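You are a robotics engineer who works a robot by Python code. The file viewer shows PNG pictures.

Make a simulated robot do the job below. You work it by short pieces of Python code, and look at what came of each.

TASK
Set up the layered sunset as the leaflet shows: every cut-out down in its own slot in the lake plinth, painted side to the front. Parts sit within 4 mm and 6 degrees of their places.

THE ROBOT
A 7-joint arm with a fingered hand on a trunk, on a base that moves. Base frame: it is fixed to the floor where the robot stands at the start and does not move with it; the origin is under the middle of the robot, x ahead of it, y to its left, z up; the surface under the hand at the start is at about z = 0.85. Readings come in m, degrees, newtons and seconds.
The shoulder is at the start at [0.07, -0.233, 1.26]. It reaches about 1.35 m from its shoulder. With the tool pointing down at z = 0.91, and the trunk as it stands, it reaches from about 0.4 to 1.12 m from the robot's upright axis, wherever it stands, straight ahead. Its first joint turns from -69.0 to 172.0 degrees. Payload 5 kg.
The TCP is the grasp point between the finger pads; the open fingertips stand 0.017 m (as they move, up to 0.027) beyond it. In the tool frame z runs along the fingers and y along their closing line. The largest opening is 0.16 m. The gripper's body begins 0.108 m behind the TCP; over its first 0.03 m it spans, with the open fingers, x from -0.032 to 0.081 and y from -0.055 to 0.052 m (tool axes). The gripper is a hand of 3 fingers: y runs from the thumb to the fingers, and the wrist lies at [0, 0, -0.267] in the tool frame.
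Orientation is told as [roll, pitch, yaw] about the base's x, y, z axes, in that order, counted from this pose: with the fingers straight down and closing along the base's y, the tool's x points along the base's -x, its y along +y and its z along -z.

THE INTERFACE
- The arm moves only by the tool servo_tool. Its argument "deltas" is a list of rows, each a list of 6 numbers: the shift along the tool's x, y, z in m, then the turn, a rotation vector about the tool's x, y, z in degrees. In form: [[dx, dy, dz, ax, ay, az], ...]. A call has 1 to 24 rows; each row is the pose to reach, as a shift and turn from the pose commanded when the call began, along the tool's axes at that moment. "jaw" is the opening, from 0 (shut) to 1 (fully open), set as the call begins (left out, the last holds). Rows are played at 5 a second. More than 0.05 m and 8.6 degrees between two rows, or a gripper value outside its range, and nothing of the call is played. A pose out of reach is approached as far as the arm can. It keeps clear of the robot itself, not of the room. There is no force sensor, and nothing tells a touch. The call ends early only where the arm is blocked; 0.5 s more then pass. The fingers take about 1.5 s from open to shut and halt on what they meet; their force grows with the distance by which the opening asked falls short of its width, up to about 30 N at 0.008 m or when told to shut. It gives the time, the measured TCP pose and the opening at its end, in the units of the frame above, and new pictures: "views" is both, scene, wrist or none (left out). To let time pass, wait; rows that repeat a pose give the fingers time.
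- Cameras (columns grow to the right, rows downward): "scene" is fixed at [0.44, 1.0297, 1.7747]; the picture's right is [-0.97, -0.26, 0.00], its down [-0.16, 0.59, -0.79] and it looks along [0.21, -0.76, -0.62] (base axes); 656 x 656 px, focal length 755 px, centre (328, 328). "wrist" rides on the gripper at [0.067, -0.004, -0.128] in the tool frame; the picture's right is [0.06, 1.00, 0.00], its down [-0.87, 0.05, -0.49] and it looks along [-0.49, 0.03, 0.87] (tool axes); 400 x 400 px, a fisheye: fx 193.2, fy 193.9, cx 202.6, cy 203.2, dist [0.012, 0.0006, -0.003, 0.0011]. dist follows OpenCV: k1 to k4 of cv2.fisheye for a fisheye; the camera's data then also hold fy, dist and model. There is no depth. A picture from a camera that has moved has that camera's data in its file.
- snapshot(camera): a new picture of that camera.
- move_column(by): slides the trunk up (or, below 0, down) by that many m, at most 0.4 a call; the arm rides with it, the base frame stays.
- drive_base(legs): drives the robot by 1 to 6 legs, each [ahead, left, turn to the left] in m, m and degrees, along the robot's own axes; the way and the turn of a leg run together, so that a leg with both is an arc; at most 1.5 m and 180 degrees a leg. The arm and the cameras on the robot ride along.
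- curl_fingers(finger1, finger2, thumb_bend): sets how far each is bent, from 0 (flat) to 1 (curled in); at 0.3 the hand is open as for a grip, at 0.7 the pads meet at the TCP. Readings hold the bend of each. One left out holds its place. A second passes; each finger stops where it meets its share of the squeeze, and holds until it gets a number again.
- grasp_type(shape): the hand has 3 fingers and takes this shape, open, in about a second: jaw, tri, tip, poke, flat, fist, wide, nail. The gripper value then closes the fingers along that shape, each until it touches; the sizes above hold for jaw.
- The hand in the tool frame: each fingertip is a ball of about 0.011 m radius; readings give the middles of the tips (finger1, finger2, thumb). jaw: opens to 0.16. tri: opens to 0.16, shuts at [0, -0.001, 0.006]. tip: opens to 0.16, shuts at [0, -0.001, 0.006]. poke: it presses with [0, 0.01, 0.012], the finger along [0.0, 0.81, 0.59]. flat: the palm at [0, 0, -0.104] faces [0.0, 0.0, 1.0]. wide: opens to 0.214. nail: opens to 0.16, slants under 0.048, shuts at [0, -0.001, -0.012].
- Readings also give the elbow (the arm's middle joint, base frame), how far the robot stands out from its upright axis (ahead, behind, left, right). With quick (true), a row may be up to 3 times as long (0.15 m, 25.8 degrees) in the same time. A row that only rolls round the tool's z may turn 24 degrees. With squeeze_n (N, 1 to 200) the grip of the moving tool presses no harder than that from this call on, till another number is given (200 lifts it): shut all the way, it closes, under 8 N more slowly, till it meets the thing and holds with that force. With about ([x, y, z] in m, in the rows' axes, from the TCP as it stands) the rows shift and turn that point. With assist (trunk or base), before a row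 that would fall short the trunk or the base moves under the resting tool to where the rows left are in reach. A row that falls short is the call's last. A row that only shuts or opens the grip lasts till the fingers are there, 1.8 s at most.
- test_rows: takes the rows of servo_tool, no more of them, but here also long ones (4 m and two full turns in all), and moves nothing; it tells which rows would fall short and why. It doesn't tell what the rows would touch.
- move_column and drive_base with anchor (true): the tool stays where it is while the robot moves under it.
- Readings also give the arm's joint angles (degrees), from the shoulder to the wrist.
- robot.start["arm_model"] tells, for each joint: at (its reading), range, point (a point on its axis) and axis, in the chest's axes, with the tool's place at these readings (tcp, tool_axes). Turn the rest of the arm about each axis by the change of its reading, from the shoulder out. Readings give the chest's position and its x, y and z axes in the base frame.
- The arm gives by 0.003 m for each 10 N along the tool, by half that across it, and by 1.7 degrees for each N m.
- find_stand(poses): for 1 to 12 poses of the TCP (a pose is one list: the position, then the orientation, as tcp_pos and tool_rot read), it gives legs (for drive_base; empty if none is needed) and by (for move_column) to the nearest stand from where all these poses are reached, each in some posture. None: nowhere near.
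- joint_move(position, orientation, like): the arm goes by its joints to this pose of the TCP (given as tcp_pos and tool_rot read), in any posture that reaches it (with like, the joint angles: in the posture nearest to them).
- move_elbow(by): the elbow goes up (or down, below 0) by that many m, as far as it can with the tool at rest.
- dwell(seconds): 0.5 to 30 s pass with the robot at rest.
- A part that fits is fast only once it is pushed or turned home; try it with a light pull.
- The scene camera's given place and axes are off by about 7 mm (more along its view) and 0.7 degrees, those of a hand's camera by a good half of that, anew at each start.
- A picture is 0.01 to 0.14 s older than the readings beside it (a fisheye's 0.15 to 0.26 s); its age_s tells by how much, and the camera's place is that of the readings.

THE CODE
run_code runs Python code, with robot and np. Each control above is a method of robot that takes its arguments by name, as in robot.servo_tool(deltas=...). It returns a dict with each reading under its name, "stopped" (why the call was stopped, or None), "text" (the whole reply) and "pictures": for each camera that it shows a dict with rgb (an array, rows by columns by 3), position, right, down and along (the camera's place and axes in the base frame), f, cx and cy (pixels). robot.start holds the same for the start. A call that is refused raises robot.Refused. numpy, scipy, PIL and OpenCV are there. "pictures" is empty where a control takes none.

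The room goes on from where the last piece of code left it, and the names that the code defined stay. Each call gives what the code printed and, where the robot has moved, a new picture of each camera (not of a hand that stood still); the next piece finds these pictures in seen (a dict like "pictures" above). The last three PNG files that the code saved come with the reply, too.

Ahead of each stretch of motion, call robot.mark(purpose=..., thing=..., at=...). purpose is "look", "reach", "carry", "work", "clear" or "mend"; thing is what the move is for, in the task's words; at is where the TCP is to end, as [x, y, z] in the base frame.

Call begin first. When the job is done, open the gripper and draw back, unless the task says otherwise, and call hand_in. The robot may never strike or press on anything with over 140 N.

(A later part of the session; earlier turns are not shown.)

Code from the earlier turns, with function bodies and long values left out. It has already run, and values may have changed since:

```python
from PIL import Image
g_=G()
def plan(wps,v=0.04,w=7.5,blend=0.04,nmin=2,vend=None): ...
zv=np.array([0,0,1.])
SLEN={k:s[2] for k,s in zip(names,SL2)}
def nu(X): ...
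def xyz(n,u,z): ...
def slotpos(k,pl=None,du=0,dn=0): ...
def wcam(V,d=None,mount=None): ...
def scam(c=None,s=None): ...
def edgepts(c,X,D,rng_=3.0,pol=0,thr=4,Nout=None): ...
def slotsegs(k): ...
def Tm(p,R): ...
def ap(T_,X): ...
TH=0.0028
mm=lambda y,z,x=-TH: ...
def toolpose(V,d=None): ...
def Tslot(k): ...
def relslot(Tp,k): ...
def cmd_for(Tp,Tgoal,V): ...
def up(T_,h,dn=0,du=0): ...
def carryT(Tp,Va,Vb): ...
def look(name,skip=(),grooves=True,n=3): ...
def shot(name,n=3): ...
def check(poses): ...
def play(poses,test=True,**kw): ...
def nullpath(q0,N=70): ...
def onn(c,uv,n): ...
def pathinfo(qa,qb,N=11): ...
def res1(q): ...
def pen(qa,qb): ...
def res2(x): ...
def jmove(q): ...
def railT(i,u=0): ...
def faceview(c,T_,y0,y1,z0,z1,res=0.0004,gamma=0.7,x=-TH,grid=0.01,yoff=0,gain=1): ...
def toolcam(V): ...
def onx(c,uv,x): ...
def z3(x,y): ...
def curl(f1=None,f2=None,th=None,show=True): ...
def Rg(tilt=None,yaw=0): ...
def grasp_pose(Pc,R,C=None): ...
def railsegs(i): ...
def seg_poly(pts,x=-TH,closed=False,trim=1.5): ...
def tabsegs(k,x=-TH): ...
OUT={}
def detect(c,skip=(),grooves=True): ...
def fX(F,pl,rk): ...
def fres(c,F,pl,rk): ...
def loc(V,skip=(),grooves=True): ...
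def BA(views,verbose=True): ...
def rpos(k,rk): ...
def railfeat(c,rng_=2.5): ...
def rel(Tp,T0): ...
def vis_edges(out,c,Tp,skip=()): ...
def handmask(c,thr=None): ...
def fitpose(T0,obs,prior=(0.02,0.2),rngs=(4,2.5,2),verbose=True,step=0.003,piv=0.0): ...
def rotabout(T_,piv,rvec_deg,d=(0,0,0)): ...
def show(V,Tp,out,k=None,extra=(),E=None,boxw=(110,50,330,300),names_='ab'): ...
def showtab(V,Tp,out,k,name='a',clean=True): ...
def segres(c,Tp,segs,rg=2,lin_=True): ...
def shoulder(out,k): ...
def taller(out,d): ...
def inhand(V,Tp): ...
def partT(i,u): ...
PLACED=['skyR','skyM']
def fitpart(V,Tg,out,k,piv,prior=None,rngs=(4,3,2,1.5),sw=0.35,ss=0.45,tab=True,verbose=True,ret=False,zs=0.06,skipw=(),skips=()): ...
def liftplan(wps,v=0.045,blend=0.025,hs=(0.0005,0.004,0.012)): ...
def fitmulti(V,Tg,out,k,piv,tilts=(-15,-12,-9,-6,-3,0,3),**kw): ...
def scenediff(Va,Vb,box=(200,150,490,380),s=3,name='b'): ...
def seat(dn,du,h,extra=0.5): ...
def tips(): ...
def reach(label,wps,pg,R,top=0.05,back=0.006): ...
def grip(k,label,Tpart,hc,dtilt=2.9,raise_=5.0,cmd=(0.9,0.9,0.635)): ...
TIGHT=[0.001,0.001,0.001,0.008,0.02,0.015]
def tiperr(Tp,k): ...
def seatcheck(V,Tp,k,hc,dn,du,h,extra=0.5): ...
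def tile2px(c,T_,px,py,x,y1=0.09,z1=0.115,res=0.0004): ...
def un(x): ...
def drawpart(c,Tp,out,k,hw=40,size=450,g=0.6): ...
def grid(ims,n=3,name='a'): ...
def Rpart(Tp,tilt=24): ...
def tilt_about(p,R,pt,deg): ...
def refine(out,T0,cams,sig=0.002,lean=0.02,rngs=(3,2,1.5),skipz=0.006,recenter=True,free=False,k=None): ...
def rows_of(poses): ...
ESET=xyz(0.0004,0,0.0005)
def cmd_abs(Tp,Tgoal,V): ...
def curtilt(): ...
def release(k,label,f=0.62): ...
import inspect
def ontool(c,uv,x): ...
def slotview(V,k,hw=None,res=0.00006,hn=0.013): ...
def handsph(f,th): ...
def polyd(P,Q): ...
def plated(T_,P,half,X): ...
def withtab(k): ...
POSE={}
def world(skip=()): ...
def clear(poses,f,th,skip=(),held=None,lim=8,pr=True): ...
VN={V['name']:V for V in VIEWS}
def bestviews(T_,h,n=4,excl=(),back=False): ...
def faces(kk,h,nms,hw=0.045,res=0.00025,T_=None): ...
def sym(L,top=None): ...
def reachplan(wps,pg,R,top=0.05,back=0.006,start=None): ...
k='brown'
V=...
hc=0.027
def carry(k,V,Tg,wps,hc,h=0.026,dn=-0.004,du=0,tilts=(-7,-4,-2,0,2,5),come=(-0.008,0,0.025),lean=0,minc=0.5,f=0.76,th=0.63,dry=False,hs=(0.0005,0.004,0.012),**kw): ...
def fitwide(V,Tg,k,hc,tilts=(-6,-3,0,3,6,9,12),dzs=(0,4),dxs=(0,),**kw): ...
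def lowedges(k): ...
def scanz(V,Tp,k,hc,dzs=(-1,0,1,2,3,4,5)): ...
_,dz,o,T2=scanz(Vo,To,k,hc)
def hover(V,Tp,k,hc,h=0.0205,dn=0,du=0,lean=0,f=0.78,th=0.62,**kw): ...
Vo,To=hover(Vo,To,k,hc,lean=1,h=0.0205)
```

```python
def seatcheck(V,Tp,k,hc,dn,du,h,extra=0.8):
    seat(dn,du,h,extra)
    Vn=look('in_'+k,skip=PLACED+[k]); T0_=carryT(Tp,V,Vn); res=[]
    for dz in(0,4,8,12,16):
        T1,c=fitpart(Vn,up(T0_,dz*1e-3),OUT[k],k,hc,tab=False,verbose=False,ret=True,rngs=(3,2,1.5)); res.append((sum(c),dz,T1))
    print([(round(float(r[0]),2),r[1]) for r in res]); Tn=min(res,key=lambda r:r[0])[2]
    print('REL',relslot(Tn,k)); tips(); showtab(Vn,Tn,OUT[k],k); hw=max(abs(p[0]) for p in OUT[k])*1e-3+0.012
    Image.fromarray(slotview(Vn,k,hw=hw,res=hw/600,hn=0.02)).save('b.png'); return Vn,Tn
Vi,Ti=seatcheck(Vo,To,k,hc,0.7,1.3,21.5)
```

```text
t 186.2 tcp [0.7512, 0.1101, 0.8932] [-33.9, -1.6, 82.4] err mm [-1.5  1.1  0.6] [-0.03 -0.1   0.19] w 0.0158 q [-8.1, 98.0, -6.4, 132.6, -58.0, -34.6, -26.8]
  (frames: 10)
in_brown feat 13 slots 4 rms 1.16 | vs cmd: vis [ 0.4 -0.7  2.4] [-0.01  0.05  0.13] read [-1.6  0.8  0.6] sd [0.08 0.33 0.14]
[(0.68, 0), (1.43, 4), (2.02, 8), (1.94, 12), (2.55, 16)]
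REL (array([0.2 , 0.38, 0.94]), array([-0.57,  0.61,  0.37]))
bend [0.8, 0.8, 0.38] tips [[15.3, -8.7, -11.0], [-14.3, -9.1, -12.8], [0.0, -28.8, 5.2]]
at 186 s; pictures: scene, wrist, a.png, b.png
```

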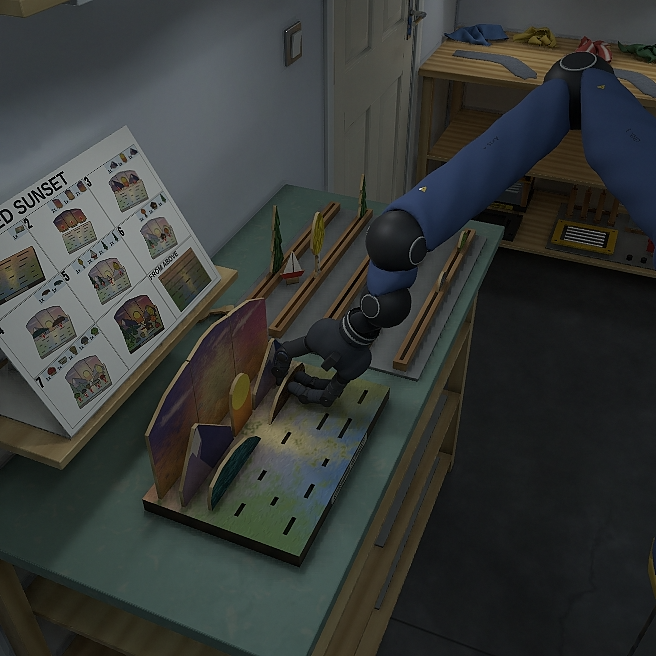

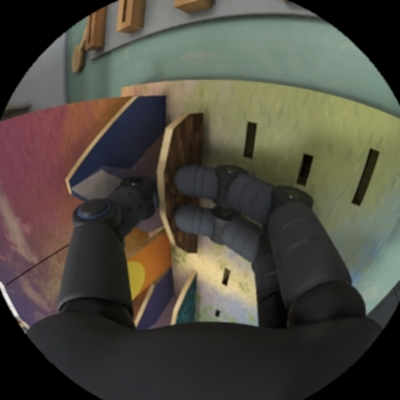

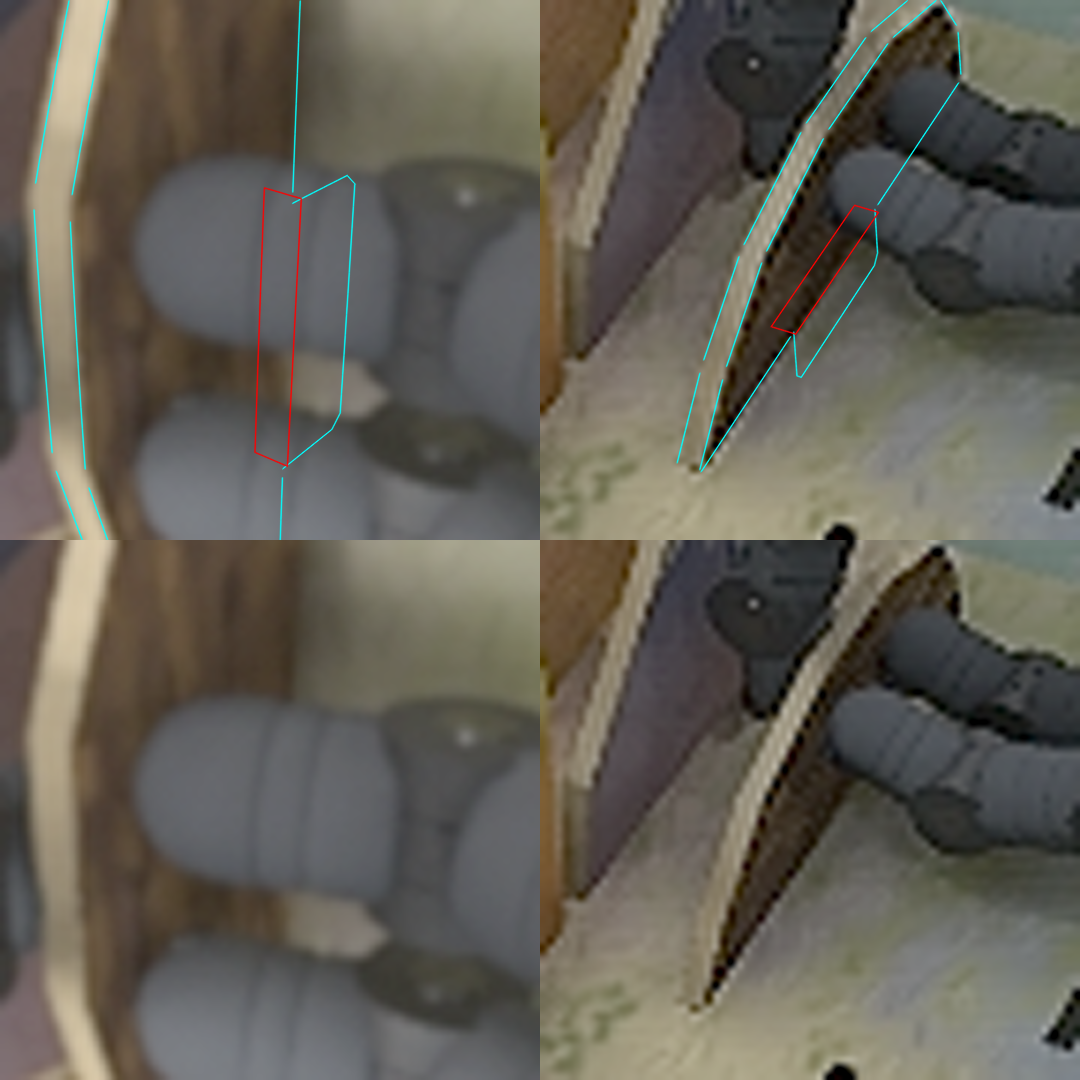

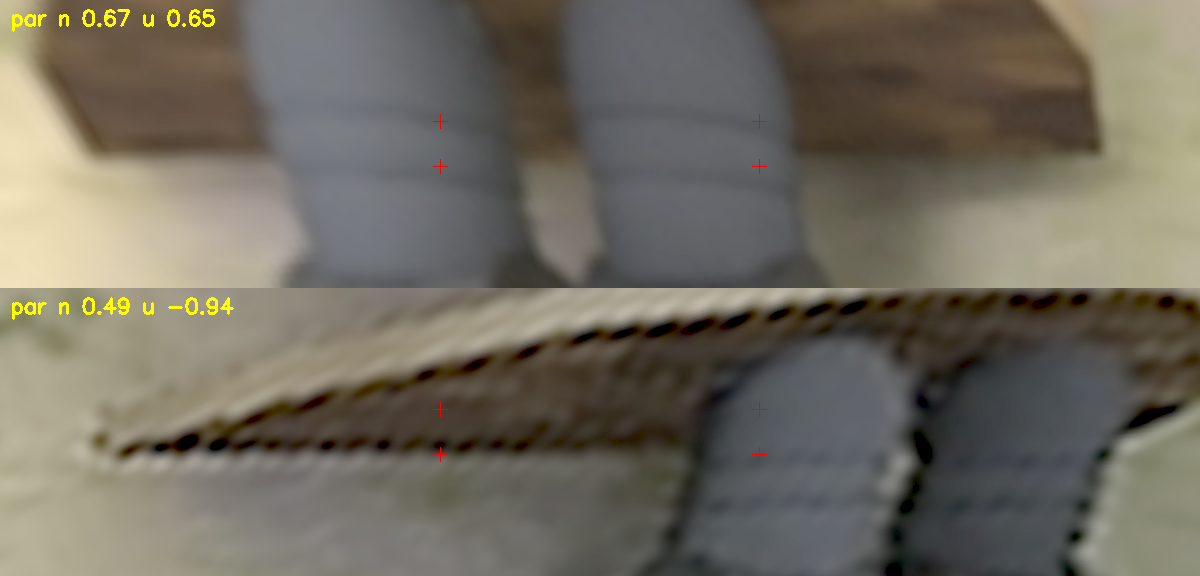

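```python
CTJ=np.array([0,-0.0005,0.0055]); RJ=Rg(0)
def leave(k,f,th,rise=0.024,dn=0.0005):
    robot.mark(purpose='clear',thing=LABEL[k],at=(g_.p+rise*zv).tolist())
    curl(f,f,th); PLACED.append(k)
    p0=g_.p.copy(); play([(p0+xyz(dn/2,0,0.005),g_.R),(p0+xyz(dn,0,rise),g_.R)],quiet=True)
LABEL=dict(brown='brown hill',birch='birch',boat='sailing boat',pineT='tall pine',pineM='middle pine',pineS='small pine',cabin='cabin',orange='orange tree',gbush='green bush',rock='rock',reeds='reeds',fence='fence',rbush='red bush')
POSE['brown']=Tslot('brown')
pv,Rv=toolpose(Vi)
clear([(pv,Rv),(pv+xyz(0.0005,0,0.026),Rv)],0.765,0.60)
o,Tb=refine(OUT['birch'],POSE['birch'],[(wcam(VN['held_teal']),0.35),(wcam(VN['way4']),0.4),(wcam(VN['heldSun']),0.5),(scam(V['scene']),0.5),(wcam(VN['way2']),0.5)],recenter=lambda P:(P[3,0]+P[-4,0]+P[2,0]+P[-3,0])/4,lean=0.04)
grid([drawpart(c,Tb,o,'birch',hw) for c,hw in((wcam(VN['held_teal']),70),(wcam(VN['way4']),60),(scam(V['scene']),45))])
pg,_=grasp_pose(ap(Tb,[0,0,0.112]),RJ,CTJ); print(nu(pg))
pr=g_.p+xyz(0.0005,0,0.026)
pl=reachplan([(g_.p+xyz(0,0,0.065),g_.R),(xyz(0.72,0.10,1.03),Rg(20)),(xyz(0.82,-0.11,1.075),RJ)],pg,RJ,top=0.06,back=0,start=(pr,g_.R))
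clear([(pr,g_.R)]+pl,0.615,0.615); print(len(pl),check(pl[1::2]))
```

```text
clear f0.77 th0.60 {'plinth': (3.0, 'f1 distal', '0/7'), 'brown': (1.4, 'f2 distal', '5/7')}
outline [[13.2, 0.0], [11.9, 4.2], [5.0, 16.0], [5.5, 56.9], [13.0, 59.0], [30.3, 89.0], [29.1, 115.9], [15.5, 140.2], [5.7, 153.7], [-5.1, 153.9], [-19.2, 139.6], [-29.8, 117.6], [-29.4, 84.3], [-14.3, 59.0], [-4.9, 57.7], [-5.5, 17.3], [-16.4, 6.4], [-14.8, 0.0]] pose (array([0.04, 0.83, 0.  ]), array([-0.  , -1.17, -0.01])) med 0.83 [78, 69, 22, 166, 124]
[ 0.85184756 -0.14616845  0.98951353]
clear f0.61 th0.61 {'brown': (3.7, 'th distal', '0/139')}
17 (True, 'every row is in reach')
at 186 s; pictures: scene, wrist, a.png
```

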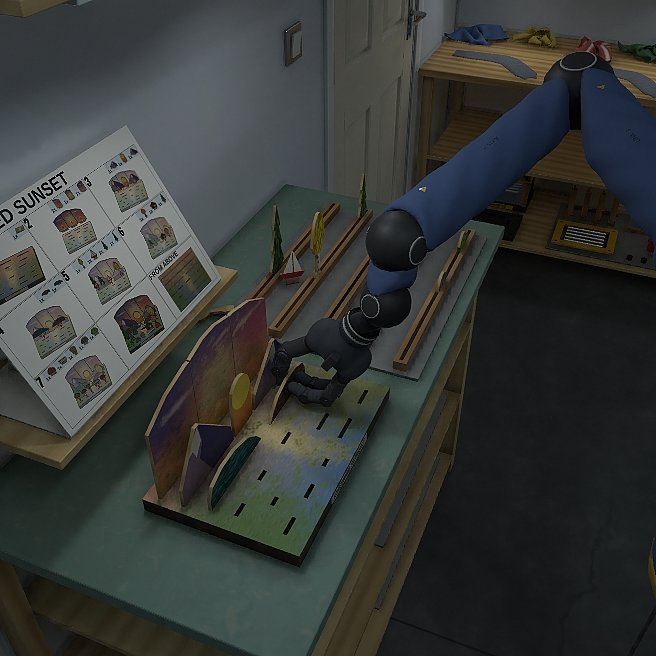

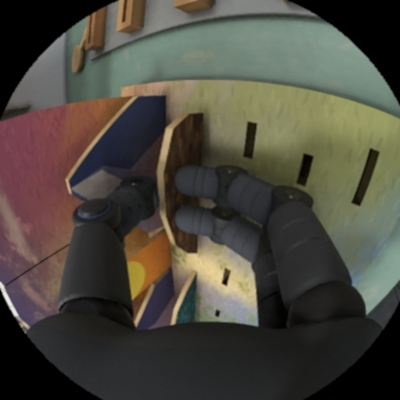

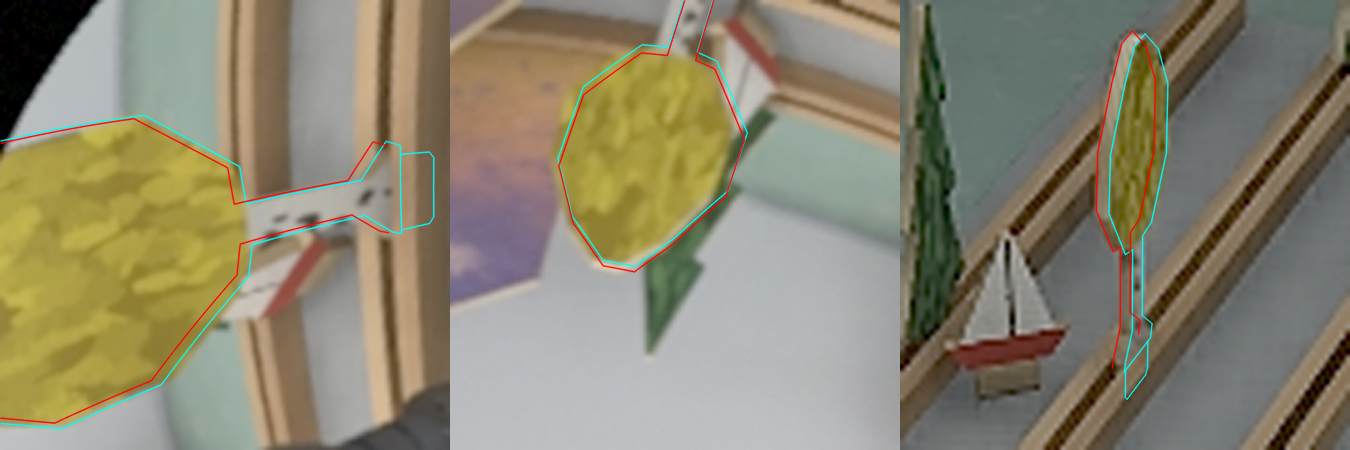

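```python
OUT['birch']=sym([(14,0),(14,5),(5.8,16),(5.5,57),(13.5,59),(29.8,86.5),(29.2,116.5),(17.5,140),(5.3,153)]); POSE['birch']=Tb
leave('brown',0.76,0.60,0.026,0.0)
k='birch'; hc=0.100
pg,_=grasp_pose(ap(Tb,[0,0,hc]),RJ,CTJ)
robot.mark(purpose='reach',thing=LABEL[k],at=pg.tolist())
pl=reachplan([(g_.p+xyz(0,0,0.045),g_.R),(xyz(0.72,0.10,1.03),Rg(20)),(xyz(0.83,-0.12,1.075),RJ)],pg,RJ,top=0.065,back=0)
c_=clear([(g_.p,g_.R)]+pl,0.615,0.615)
if min([v[0] for v in c_.values()]+[9])>0.5:
    play(pl,jaw=0.22); tips()
    V=look('atBirch',skip=PLACED)
    Tb=fitmulti(V,Tb,OUT[k],k,0,tilts=(-2,0,2),tab=False); print(rel(Tb,POSE[k])); inhand(V,Tb); show(V,Tb,OUT[k],k)
```

```text
bend [0.76, 0.76, 0.59] tips [[14.4, -1.8, -2.6], [-14.8, -1.7, -2.5], [0.5, -34.5, 4.2]] w 0.0216 None
clear f0.61 th0.61 {'brown': (3.4, 'th distal', '0/140')}
t 192.9 tcp [0.8239, -0.2633, 0.9777] [0.1, -0.2, 82.1] err mm [0.4 0.  0.2] [0.21 0.07 0.1 ] w 0.0359 q [-17.0, 115.5, -13.0, 77.0, -64.1, 30.3, -68.5]
bend [0.61, 0.61, 0.61] tips [[15.1, 28.5, 5.9], [-14.6, 28.0, 6.5], [0.4, -30.2, 4.2]]
  (frames: 12)
atBirch feat 117 slots 1 rms 0.45 | vs cmd: vis [ 1.2  0.2 -0.2] [0.03 0.08 0.1 ] read [0.4 0.1 0.2] sd [0.22 0.73 0.23]
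[(np.float64(2.27), 2), (np.float64(2.33), -2), (np.float64(2.71), 0)]
fit n [109, 38] med 1.21 shift [-0.2 -0.7 -1. ] [-0.59  0.11  0.04]
(array([ 0.07, -2.62, -0.45]), array([-0.73,  2.38,  2.77]))
in hand: tilt 1.2 yaw -3.3 C [ 1.3 -3.6  1.2] h 104.6
at 193 s; pictures: scene, wrist, a.png
```

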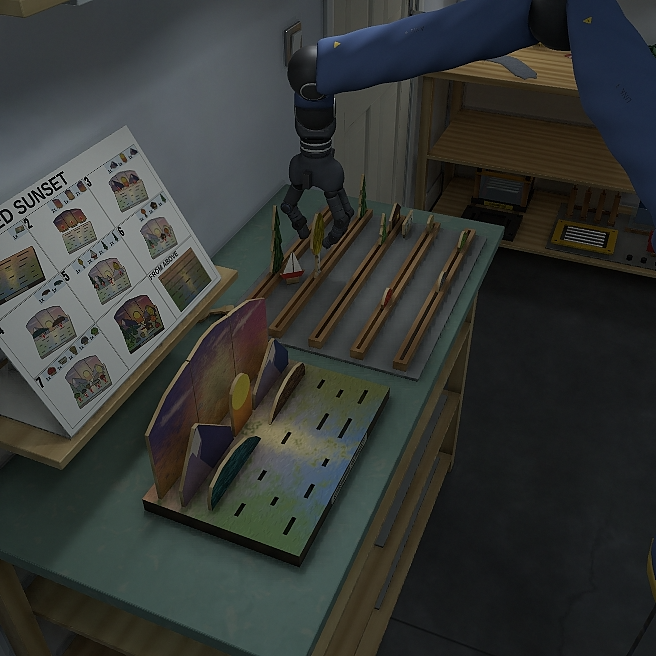

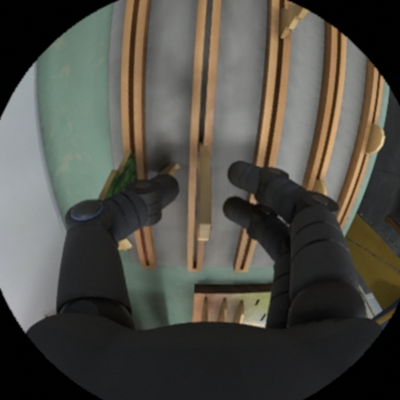

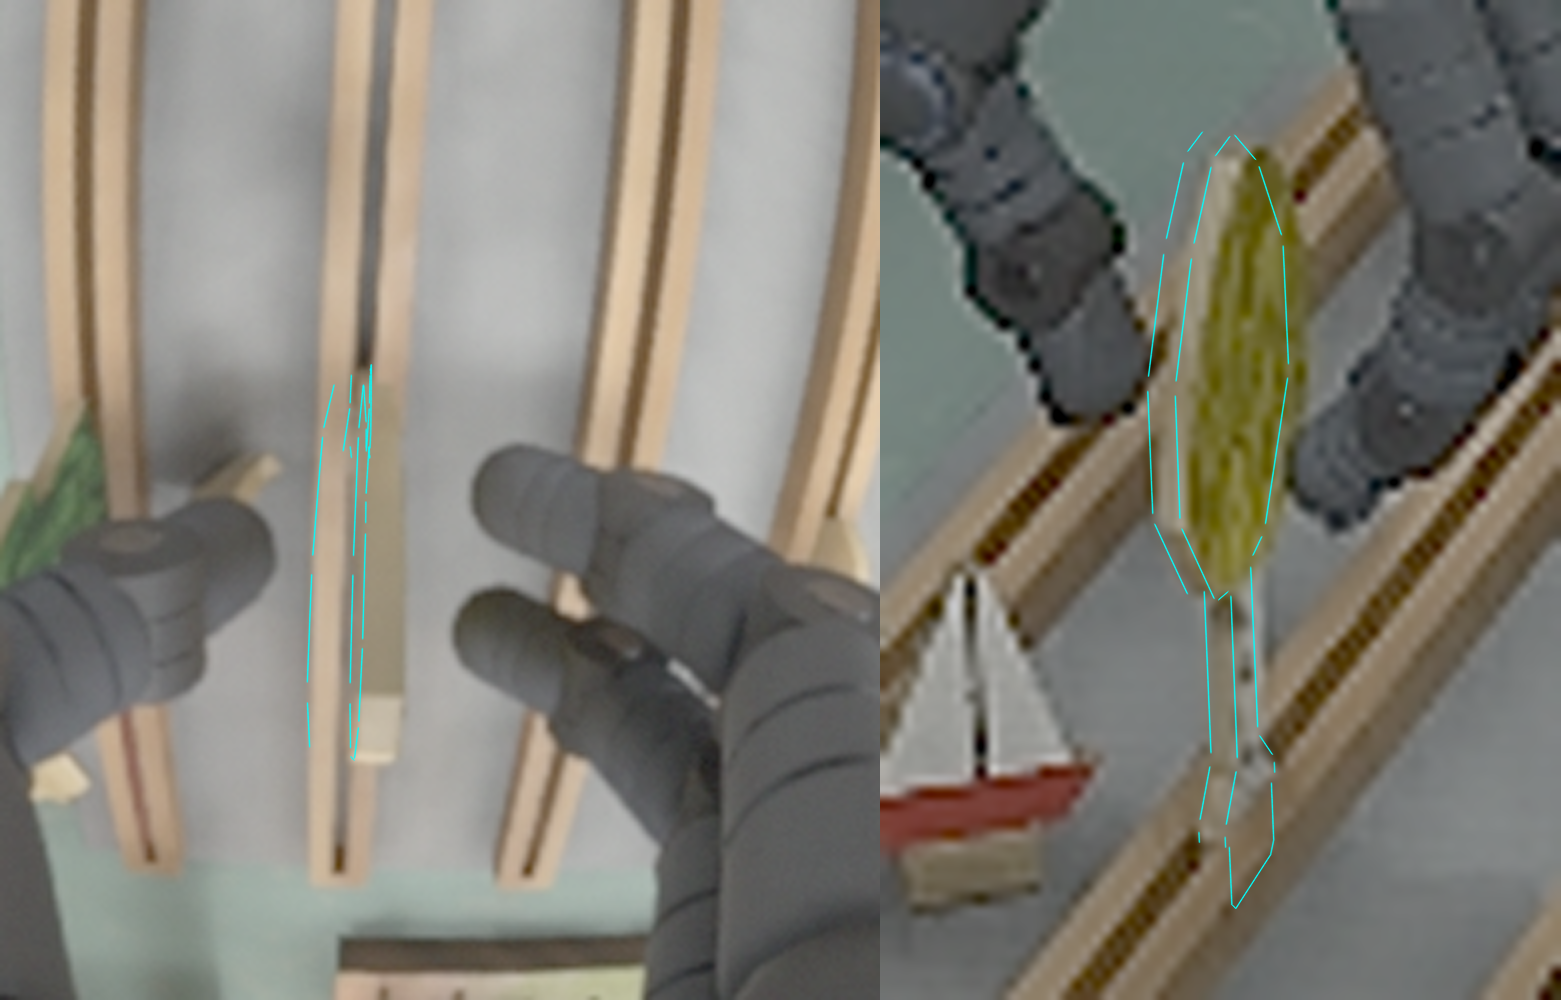

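```python
def pinch(k,Tpart,hc,tilts=(-2,-1,0,1,2)):
    play([(g_.p,g_.R)],jaw=0,quiet=True); tips()
    V=look('held_'+k,skip=PLACED)
    robot.mark(purpose='carry',thing=LABEL[k],at=(slotpos(k)+hc*zv).tolist())
    return V
Vh=pinch(k,POSE[k],hc)
Tg=fitwide(Vh,POSE[k],k,hc,tilts=(-2,0,2),dzs=(0,),tab=False); print(rel(Tg,POSE[k])); inhand(Vh,Tg); show(Vh,Tg,OUT[k],k)
```

```text
bend [0.7, 0.7, 0.69] tips [[15.2, 10.0, 5.4], [-15.2, 10.5, 6.1], [0.6, -13.3, 4.4]]
held_birch feat 107 slots 0 rms 0.37 | vs cmd: vis [ 0.7 -0.1 -0.5] [-0.03  0.04  0.09] read [0.3 0.1 0.1] sd [0.26 1.   0.26]
[(1.28, 2, 0), (2.09, -2, 0), (2.44, 0, 0)]
fit n [65, 41] med 0.7 shift [-0.  -2.4 -1.8] [ 0.85 -0.05  0.26]
tips in part [[-15.0, -4.7, 105.8], [-14.4, 25.7, 105.1], [8.8, 9.0, 106.8]]
(array([ 2.94, -9.96, -6.31]), array([0.07, 1.1 , 1.59]))
in hand: tilt -0.1 yaw -2.2 C [ 9.9 -4.8  1.2] h 110.0
at 195 s; pictures: scene, wrist, a.png
```

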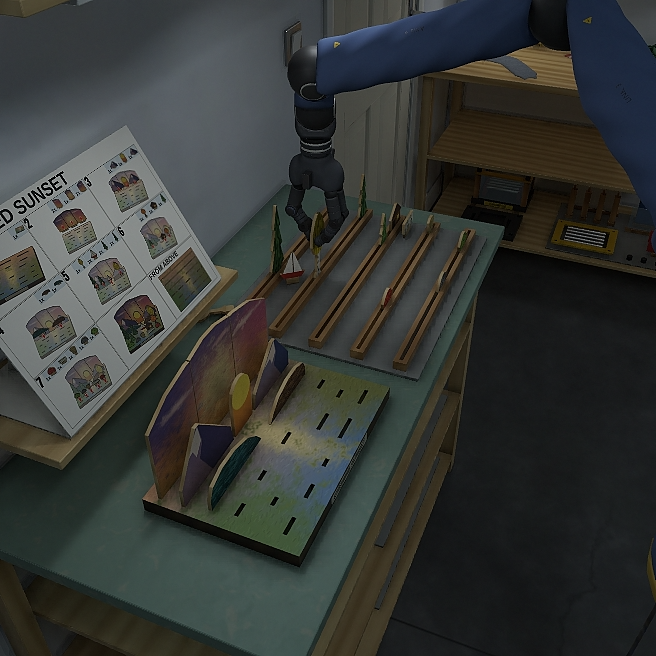

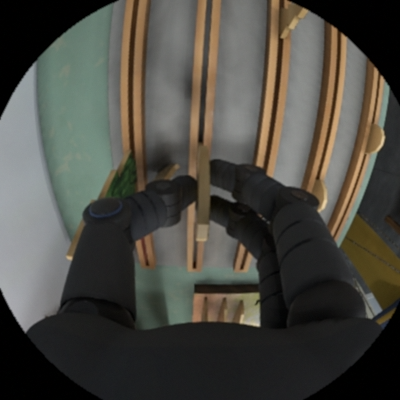

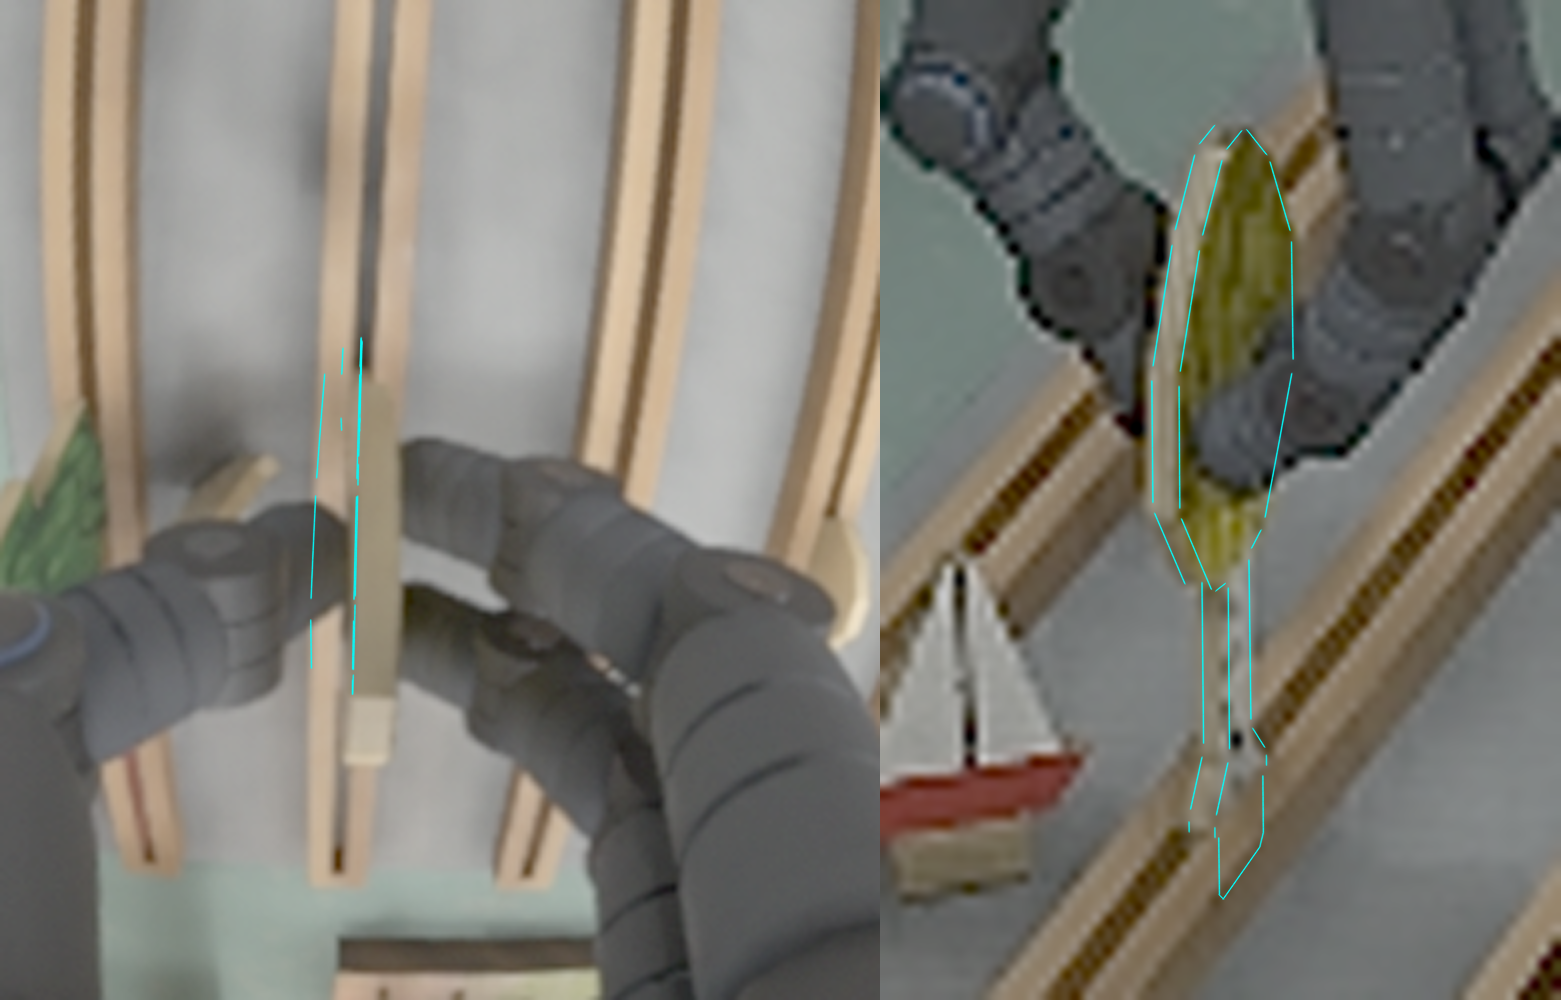

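```python
def midstart(V,T0_,piv):
    Th=Tm(*toolpose(V)); m=ap(Th,(V['tips'][:2].mean(0)+V['tips'][2])/2); L=ap(np.linalg.inv(T0_),m)
    return rotabout(T0_,piv,[0,np.degrees(L[0]/(L[2]-piv)),0])
T0_=midstart(Vh,POSE[k],-0.005); print(rel(T0_,POSE[k]))
Tg=fitpart(Vh,T0_,OUT[k],k,hc,prior=[0.0008,0.001,0.001,0.01,0.01,0.01],rngs=(1.5,1.5,1.5),tab=False); print(rel(Tg,POSE[k])); inhand(Vh,Tg); show(Vh,Tg,OUT[k],k)
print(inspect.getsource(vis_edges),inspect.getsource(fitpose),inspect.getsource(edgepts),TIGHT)
```

```text
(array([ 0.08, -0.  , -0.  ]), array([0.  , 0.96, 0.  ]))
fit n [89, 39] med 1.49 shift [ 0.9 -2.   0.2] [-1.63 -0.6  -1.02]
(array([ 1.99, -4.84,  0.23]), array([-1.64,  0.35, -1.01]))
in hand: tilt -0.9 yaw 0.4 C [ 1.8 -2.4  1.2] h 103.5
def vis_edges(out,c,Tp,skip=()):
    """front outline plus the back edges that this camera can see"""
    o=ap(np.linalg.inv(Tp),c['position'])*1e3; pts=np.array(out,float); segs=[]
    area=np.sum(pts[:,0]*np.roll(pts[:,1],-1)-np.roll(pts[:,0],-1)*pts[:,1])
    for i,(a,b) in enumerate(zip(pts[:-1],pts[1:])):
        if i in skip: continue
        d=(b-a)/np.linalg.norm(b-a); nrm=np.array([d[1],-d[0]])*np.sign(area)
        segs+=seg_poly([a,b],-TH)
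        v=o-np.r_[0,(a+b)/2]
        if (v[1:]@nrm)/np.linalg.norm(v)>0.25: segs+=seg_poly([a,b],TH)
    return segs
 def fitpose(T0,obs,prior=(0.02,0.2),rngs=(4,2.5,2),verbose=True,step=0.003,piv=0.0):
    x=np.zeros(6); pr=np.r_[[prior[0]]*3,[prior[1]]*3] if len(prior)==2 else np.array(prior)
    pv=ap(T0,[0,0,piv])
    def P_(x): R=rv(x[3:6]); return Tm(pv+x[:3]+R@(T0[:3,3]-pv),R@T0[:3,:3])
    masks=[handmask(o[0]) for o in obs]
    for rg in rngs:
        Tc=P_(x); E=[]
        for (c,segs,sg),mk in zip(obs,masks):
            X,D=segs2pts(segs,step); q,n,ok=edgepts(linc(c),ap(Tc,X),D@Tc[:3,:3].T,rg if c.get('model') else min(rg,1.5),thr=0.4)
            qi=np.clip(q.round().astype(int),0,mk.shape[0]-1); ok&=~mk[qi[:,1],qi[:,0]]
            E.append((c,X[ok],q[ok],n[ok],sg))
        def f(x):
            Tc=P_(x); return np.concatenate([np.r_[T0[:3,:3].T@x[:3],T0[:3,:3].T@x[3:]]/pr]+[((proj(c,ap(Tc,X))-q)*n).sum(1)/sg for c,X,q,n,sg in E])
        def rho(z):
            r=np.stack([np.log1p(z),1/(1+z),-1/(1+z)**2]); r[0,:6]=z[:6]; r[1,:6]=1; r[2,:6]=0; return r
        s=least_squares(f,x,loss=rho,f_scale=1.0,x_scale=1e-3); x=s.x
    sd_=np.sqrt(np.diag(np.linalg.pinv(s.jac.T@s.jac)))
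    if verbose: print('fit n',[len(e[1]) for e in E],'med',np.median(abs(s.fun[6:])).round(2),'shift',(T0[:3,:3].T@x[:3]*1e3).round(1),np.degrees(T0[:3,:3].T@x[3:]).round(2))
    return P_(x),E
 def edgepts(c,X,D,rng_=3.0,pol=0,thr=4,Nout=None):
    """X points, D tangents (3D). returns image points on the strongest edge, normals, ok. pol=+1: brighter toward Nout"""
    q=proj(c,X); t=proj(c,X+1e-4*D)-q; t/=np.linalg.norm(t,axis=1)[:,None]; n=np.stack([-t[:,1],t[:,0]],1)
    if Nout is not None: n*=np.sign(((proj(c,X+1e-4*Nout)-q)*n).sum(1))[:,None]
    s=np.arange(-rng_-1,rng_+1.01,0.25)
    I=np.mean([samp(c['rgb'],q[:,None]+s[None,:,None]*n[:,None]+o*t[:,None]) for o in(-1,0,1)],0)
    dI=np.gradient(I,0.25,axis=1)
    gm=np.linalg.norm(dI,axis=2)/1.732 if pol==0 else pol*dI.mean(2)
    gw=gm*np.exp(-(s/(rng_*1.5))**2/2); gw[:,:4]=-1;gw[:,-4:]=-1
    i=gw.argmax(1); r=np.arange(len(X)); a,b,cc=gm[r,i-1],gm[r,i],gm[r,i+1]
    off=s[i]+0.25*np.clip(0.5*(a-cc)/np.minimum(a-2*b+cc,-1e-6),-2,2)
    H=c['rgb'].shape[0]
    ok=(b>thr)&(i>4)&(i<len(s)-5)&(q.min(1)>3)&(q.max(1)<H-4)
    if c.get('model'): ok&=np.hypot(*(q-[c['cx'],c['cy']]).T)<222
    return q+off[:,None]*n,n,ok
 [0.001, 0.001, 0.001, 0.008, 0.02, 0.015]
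at 195 s; pictures: a.png
```

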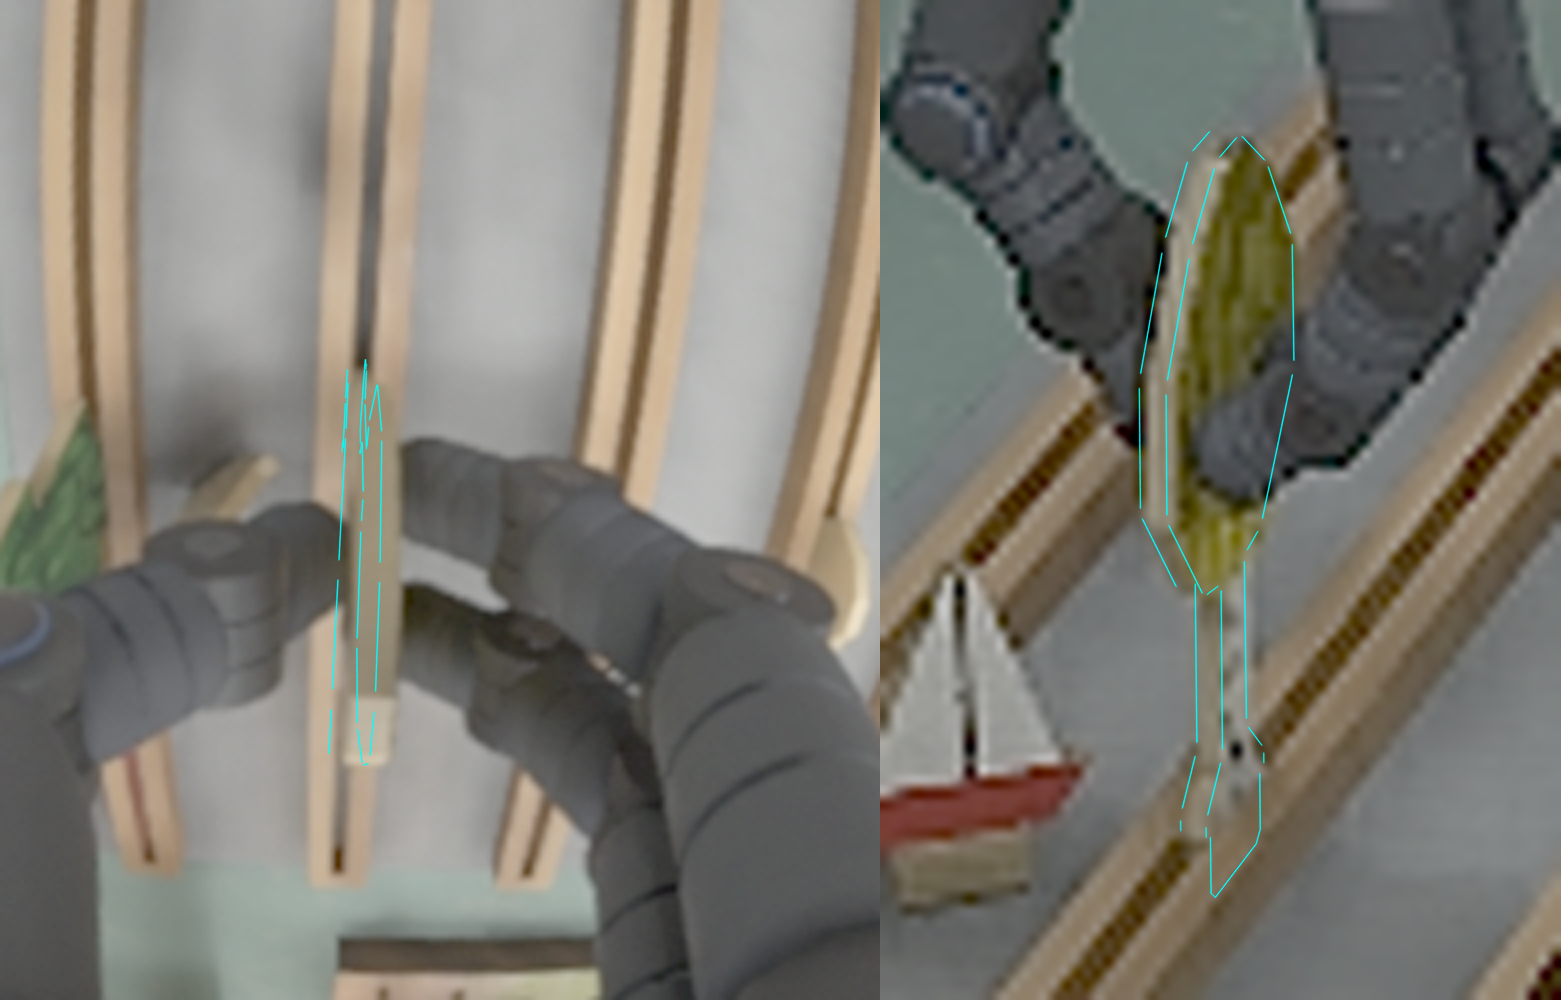

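```python
def visible(out,o,X):
    """X (n,3) mm in part frame, o camera in part frame"""
    D=o-X; D/=np.linalg.norm(D,axis=1)[:,None]; ts=np.r_[np.arange(0.7,10,0.7),np.arange(10,170,2.)]
    Q=X[:,None]+ts[None,:,None]*D[:,None]; m=np.abs(Q[...,0])<TH*1e3-0.02; ins=np.zeros(m.shape,bool)
    if m.any(): ins[m]=polyd(out,Q[m][:,1:])<-0.15
    return ~ins.any(1)
def vis_edges(out,c,Tp,skip=()):
    o=ap(np.linalg.inv(Tp),c['position'])*1e3; pts=np.array(out,float); segs=[]
    area=np.sum(pts[:,0]*np.roll(pts[:,1],-1)-np.roll(pts[:,0],-1)*pts[:,1])
    for i,(a,b) in enumerate(zip(pts[:-1],pts[1:])):
        if i in skip: continue
        L=np.linalg.norm(b-a)
        if L<2.5: continue
        d=(b-a)/L; nrm=np.array([d[1],-d[0]])*np.sign(area); v=o-np.r_[0,(a+b)/2]; side=(v[1:]@nrm)/np.linalg.norm(v)
        n=max(1,int((L-2)/6)); ts=1+(L-2)*np.arange(n+1)/n
        for x in(-TH*1e3,TH*1e3):
            face=o[0]*np.sign(x)-TH*1e3
            if not(side>0.1 or face>0.04*np.linalg.norm(v)): continue
            M_=np.c_[np.full(n,x),a+d*((ts[:-1]+ts[1:])/2)[:,None]]; ok=visible(out,o,M_)
            for j in range(n):
                if ok[j]: segs.append((np.r_[x,a+d*ts[j]]*1e-3,np.r_[x,a+d*ts[j+1]]*1e-3))
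    return segs
Tg=fitpart(Vh,T0_,OUT[k],k,hc,prior=[0.0008,0.001,0.001,0.01,0.01,0.01],rngs=(1.5,1.5,1.5),tab=False,zs=0.2); print(rel(Tg,POSE[k])); inhand(Vh,Tg); show(Vh,Tg,OUT[k],k)
```

```text
fit n [34, 114] med 0.52 shift [-0.1 -2.2 -1.1] [ 0.06 -0.04  0.81]
(array([ 0.06, -2.13, -1.08]), array([0.07, 0.91, 0.81]))
in hand: tilt -0.3 yaw -1.4 C [ 2.1 -1.4  1.2] h 104.8
at 195 s; pictures: a.png
```

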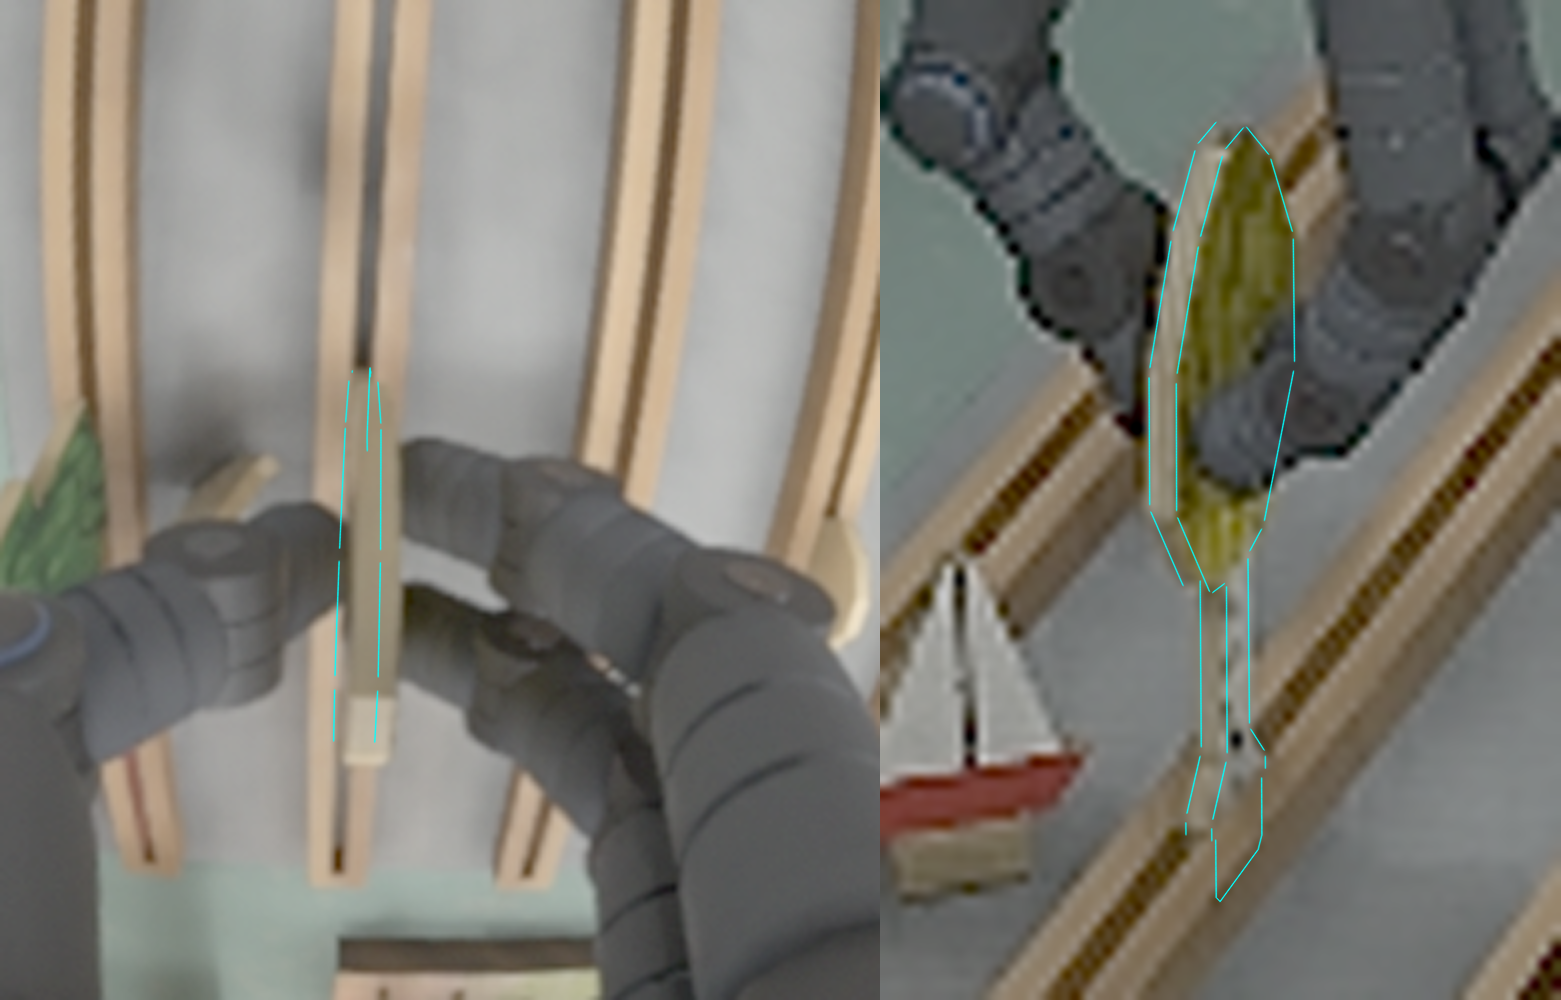

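```python
def fitgrid(V,T0_,k,hc,dxs=(-2.5,-1.2,0,1.2,2.5),tilts=(0,),dzs=(0,),prior=None,**kw):
    res=[]; kw.setdefault('zs',0.2)
    for dx in dxs:
        for a in tilts:
            for dz in dzs:
                T1,c=fitpart(V,rotabout(T0_,hc,[0,a,0],(dx,0,dz)),OUT[k],k,hc,prior=prior,rngs=(2.5,1.5,1.5),verbose=False,ret=True,**kw); res.append((sum(c),dx,a,dz,T1))
    res.sort(key=lambda r:r[0]); print([(round(float(r[0]),2),)+r[1:4] for r in res[:7]])
    return fitpart(V,res[0][4],OUT[k],k,hc,prior=prior,rngs=(1.5,1.5),**kw)
Tg=fitgrid(Vh,Tg,k,hc,prior=[0.001,0.001,0.001,0.01,0.01,0.01],tab=False); print(rel(Tg,POSE[k])); inhand(Vh,Tg); show(Vh,Tg,OUT[k],k,names_='c')
def carry(k,V,Tg,wps,hc,h=0.026,dn=0,du=0,tilts=(-7,-4,-2,0,2,5),come=(-0.008,0,0.025),lean=0,minc=0.5,f=0.76,th=0.63,dry=False,hs=(0.0005,0.004,0.012),sym=False,v=0.045,**kw):
    pe,Re=cmd_for(Tg,rotabout(up(Tslot(k),h,dn,du),-0.016,[0,lean,0]),V)
    pl=liftplan([(p,Re if R is None else R) for p,R in wps]+[(pe+xyz(*come),Re),(pe,Re)],hs=hs,v=v)
    Hh=np.linalg.inv(Tm(*toolpose(V)))@Tg
    if sym: f=th=0.69
    c_=clear(pl[2:],f,th,held=(k,Hh))
    bad={a:b for a,b in c_.items() if b[0]<minc and not(a.startswith('rail') and b[1]=='PART' and int(b[2].split('/')[0])<6)}
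    if bad or dry: print('NOT MOVED',bad,len(pl),check(pl[1::2]+pl[-1:])); return None,None
    play(pl); tips()
    Vn=look('over_'+k,skip=PLACED)
    Tn=fitgrid(Vn,carryT(Tg,V,Vn),k,hc,dxs=(-1,0,1),tilts=tilts,**kw) if sym else fitwide(Vn,carryT(Tg,V,Vn),k,hc,**kw)
    print('REL',relslot(Tn,k),'TIP',tiperr(Tn,k)); inhand(Vn,Tn)
    show(Vn,Tn,OUT[k],k,slotsegs(k)); showtab(Vn,Tn,OUT[k],k,'b')
    return Vn,Tn
Vo,To=carry(k,Vh,Tg,[(g_.p+xyz(-0.002,0,0.05),g_.R),(xyz(0.78,-0.08,1.04),None),(xyz(0.71,0.10,1.035),None)],hc,h=0.025,come=(0,-0.004,0.022),sym=True,tilts=(-2,-1,0,1,2))
```

```text
[(1.21, 0, 0, 0), (1.26, -1.2, 0, 0), (1.27, 1.2, 0, 0), (1.29, -2.5, 0, 0), (1.63, 2.5, 0, 0)]
fit n [33, 112] med 0.52 shift [ 0.  -0.1 -0.1] [-0.06 -0.07 -0.06]
(array([ 0.32, -2.77, -1.78]), array([0.06, 0.83, 0.61]))
in hand: tilt -0.4 yaw -1.2 C [ 2.8 -1.6  1.2] h 105.5
clear f0.69 th0.69 {'rail3': (-12.9, 'PART', '0/104'), 'mat': (8.0, 'PART', '0/104'), 'plinth': (6.5, 'PART', '104/104')}
t 198.1 tcp [0.7204, 0.0724, 1.0113] [0.6, 0.2, 81.0] err mm [ 0.5 -1.   1.2] [-0.1   0.28 -0.08] w 0.0022 q [-11.7, 118.7, 2.0, 117.9, -67.3, 19.6, -27.2]
bend [0.7, 0.7, 0.69] tips [[15.2, 10.0, 5.4], [-15.2, 10.5, 6.1], [0.6, -13.7, 5.2]]
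  (frames: 8)
over_birch feat 66 slots 3 rms 0.39 | vs cmd: vis [ 0.5 -1.5  7.5] [-0.6   0.11 -0.04] read [ 0.6 -0.9  1.2] sd [0.31 0.26 0.22]
[(1.18, 0, -1, 0), (1.18, 0, -2, 0), (1.19, 1, -1, 0), (1.2, -1, -1, 0), (1.24, 1, -2, 0), (1.46, -1, 1, 0), (1.53, 0, 1, 0)]
fit n [46, 119] med 0.64 shift [ 0.1 -0.1 -0.5] [ 0.54  0.05 -0.11]
REL (array([ 1.36, -0.5 , 28.41]), array([ 0.4 , -0.84,  0.4 ])) TIP [ 1.6  -0.39 12.11]
in hand: tilt -1.3 yaw -1.7 C [ 2.6 -1.6  1.2] h 110.2
at 198 s; pictures: scene, wrist, c.png, a.png, b.png
```

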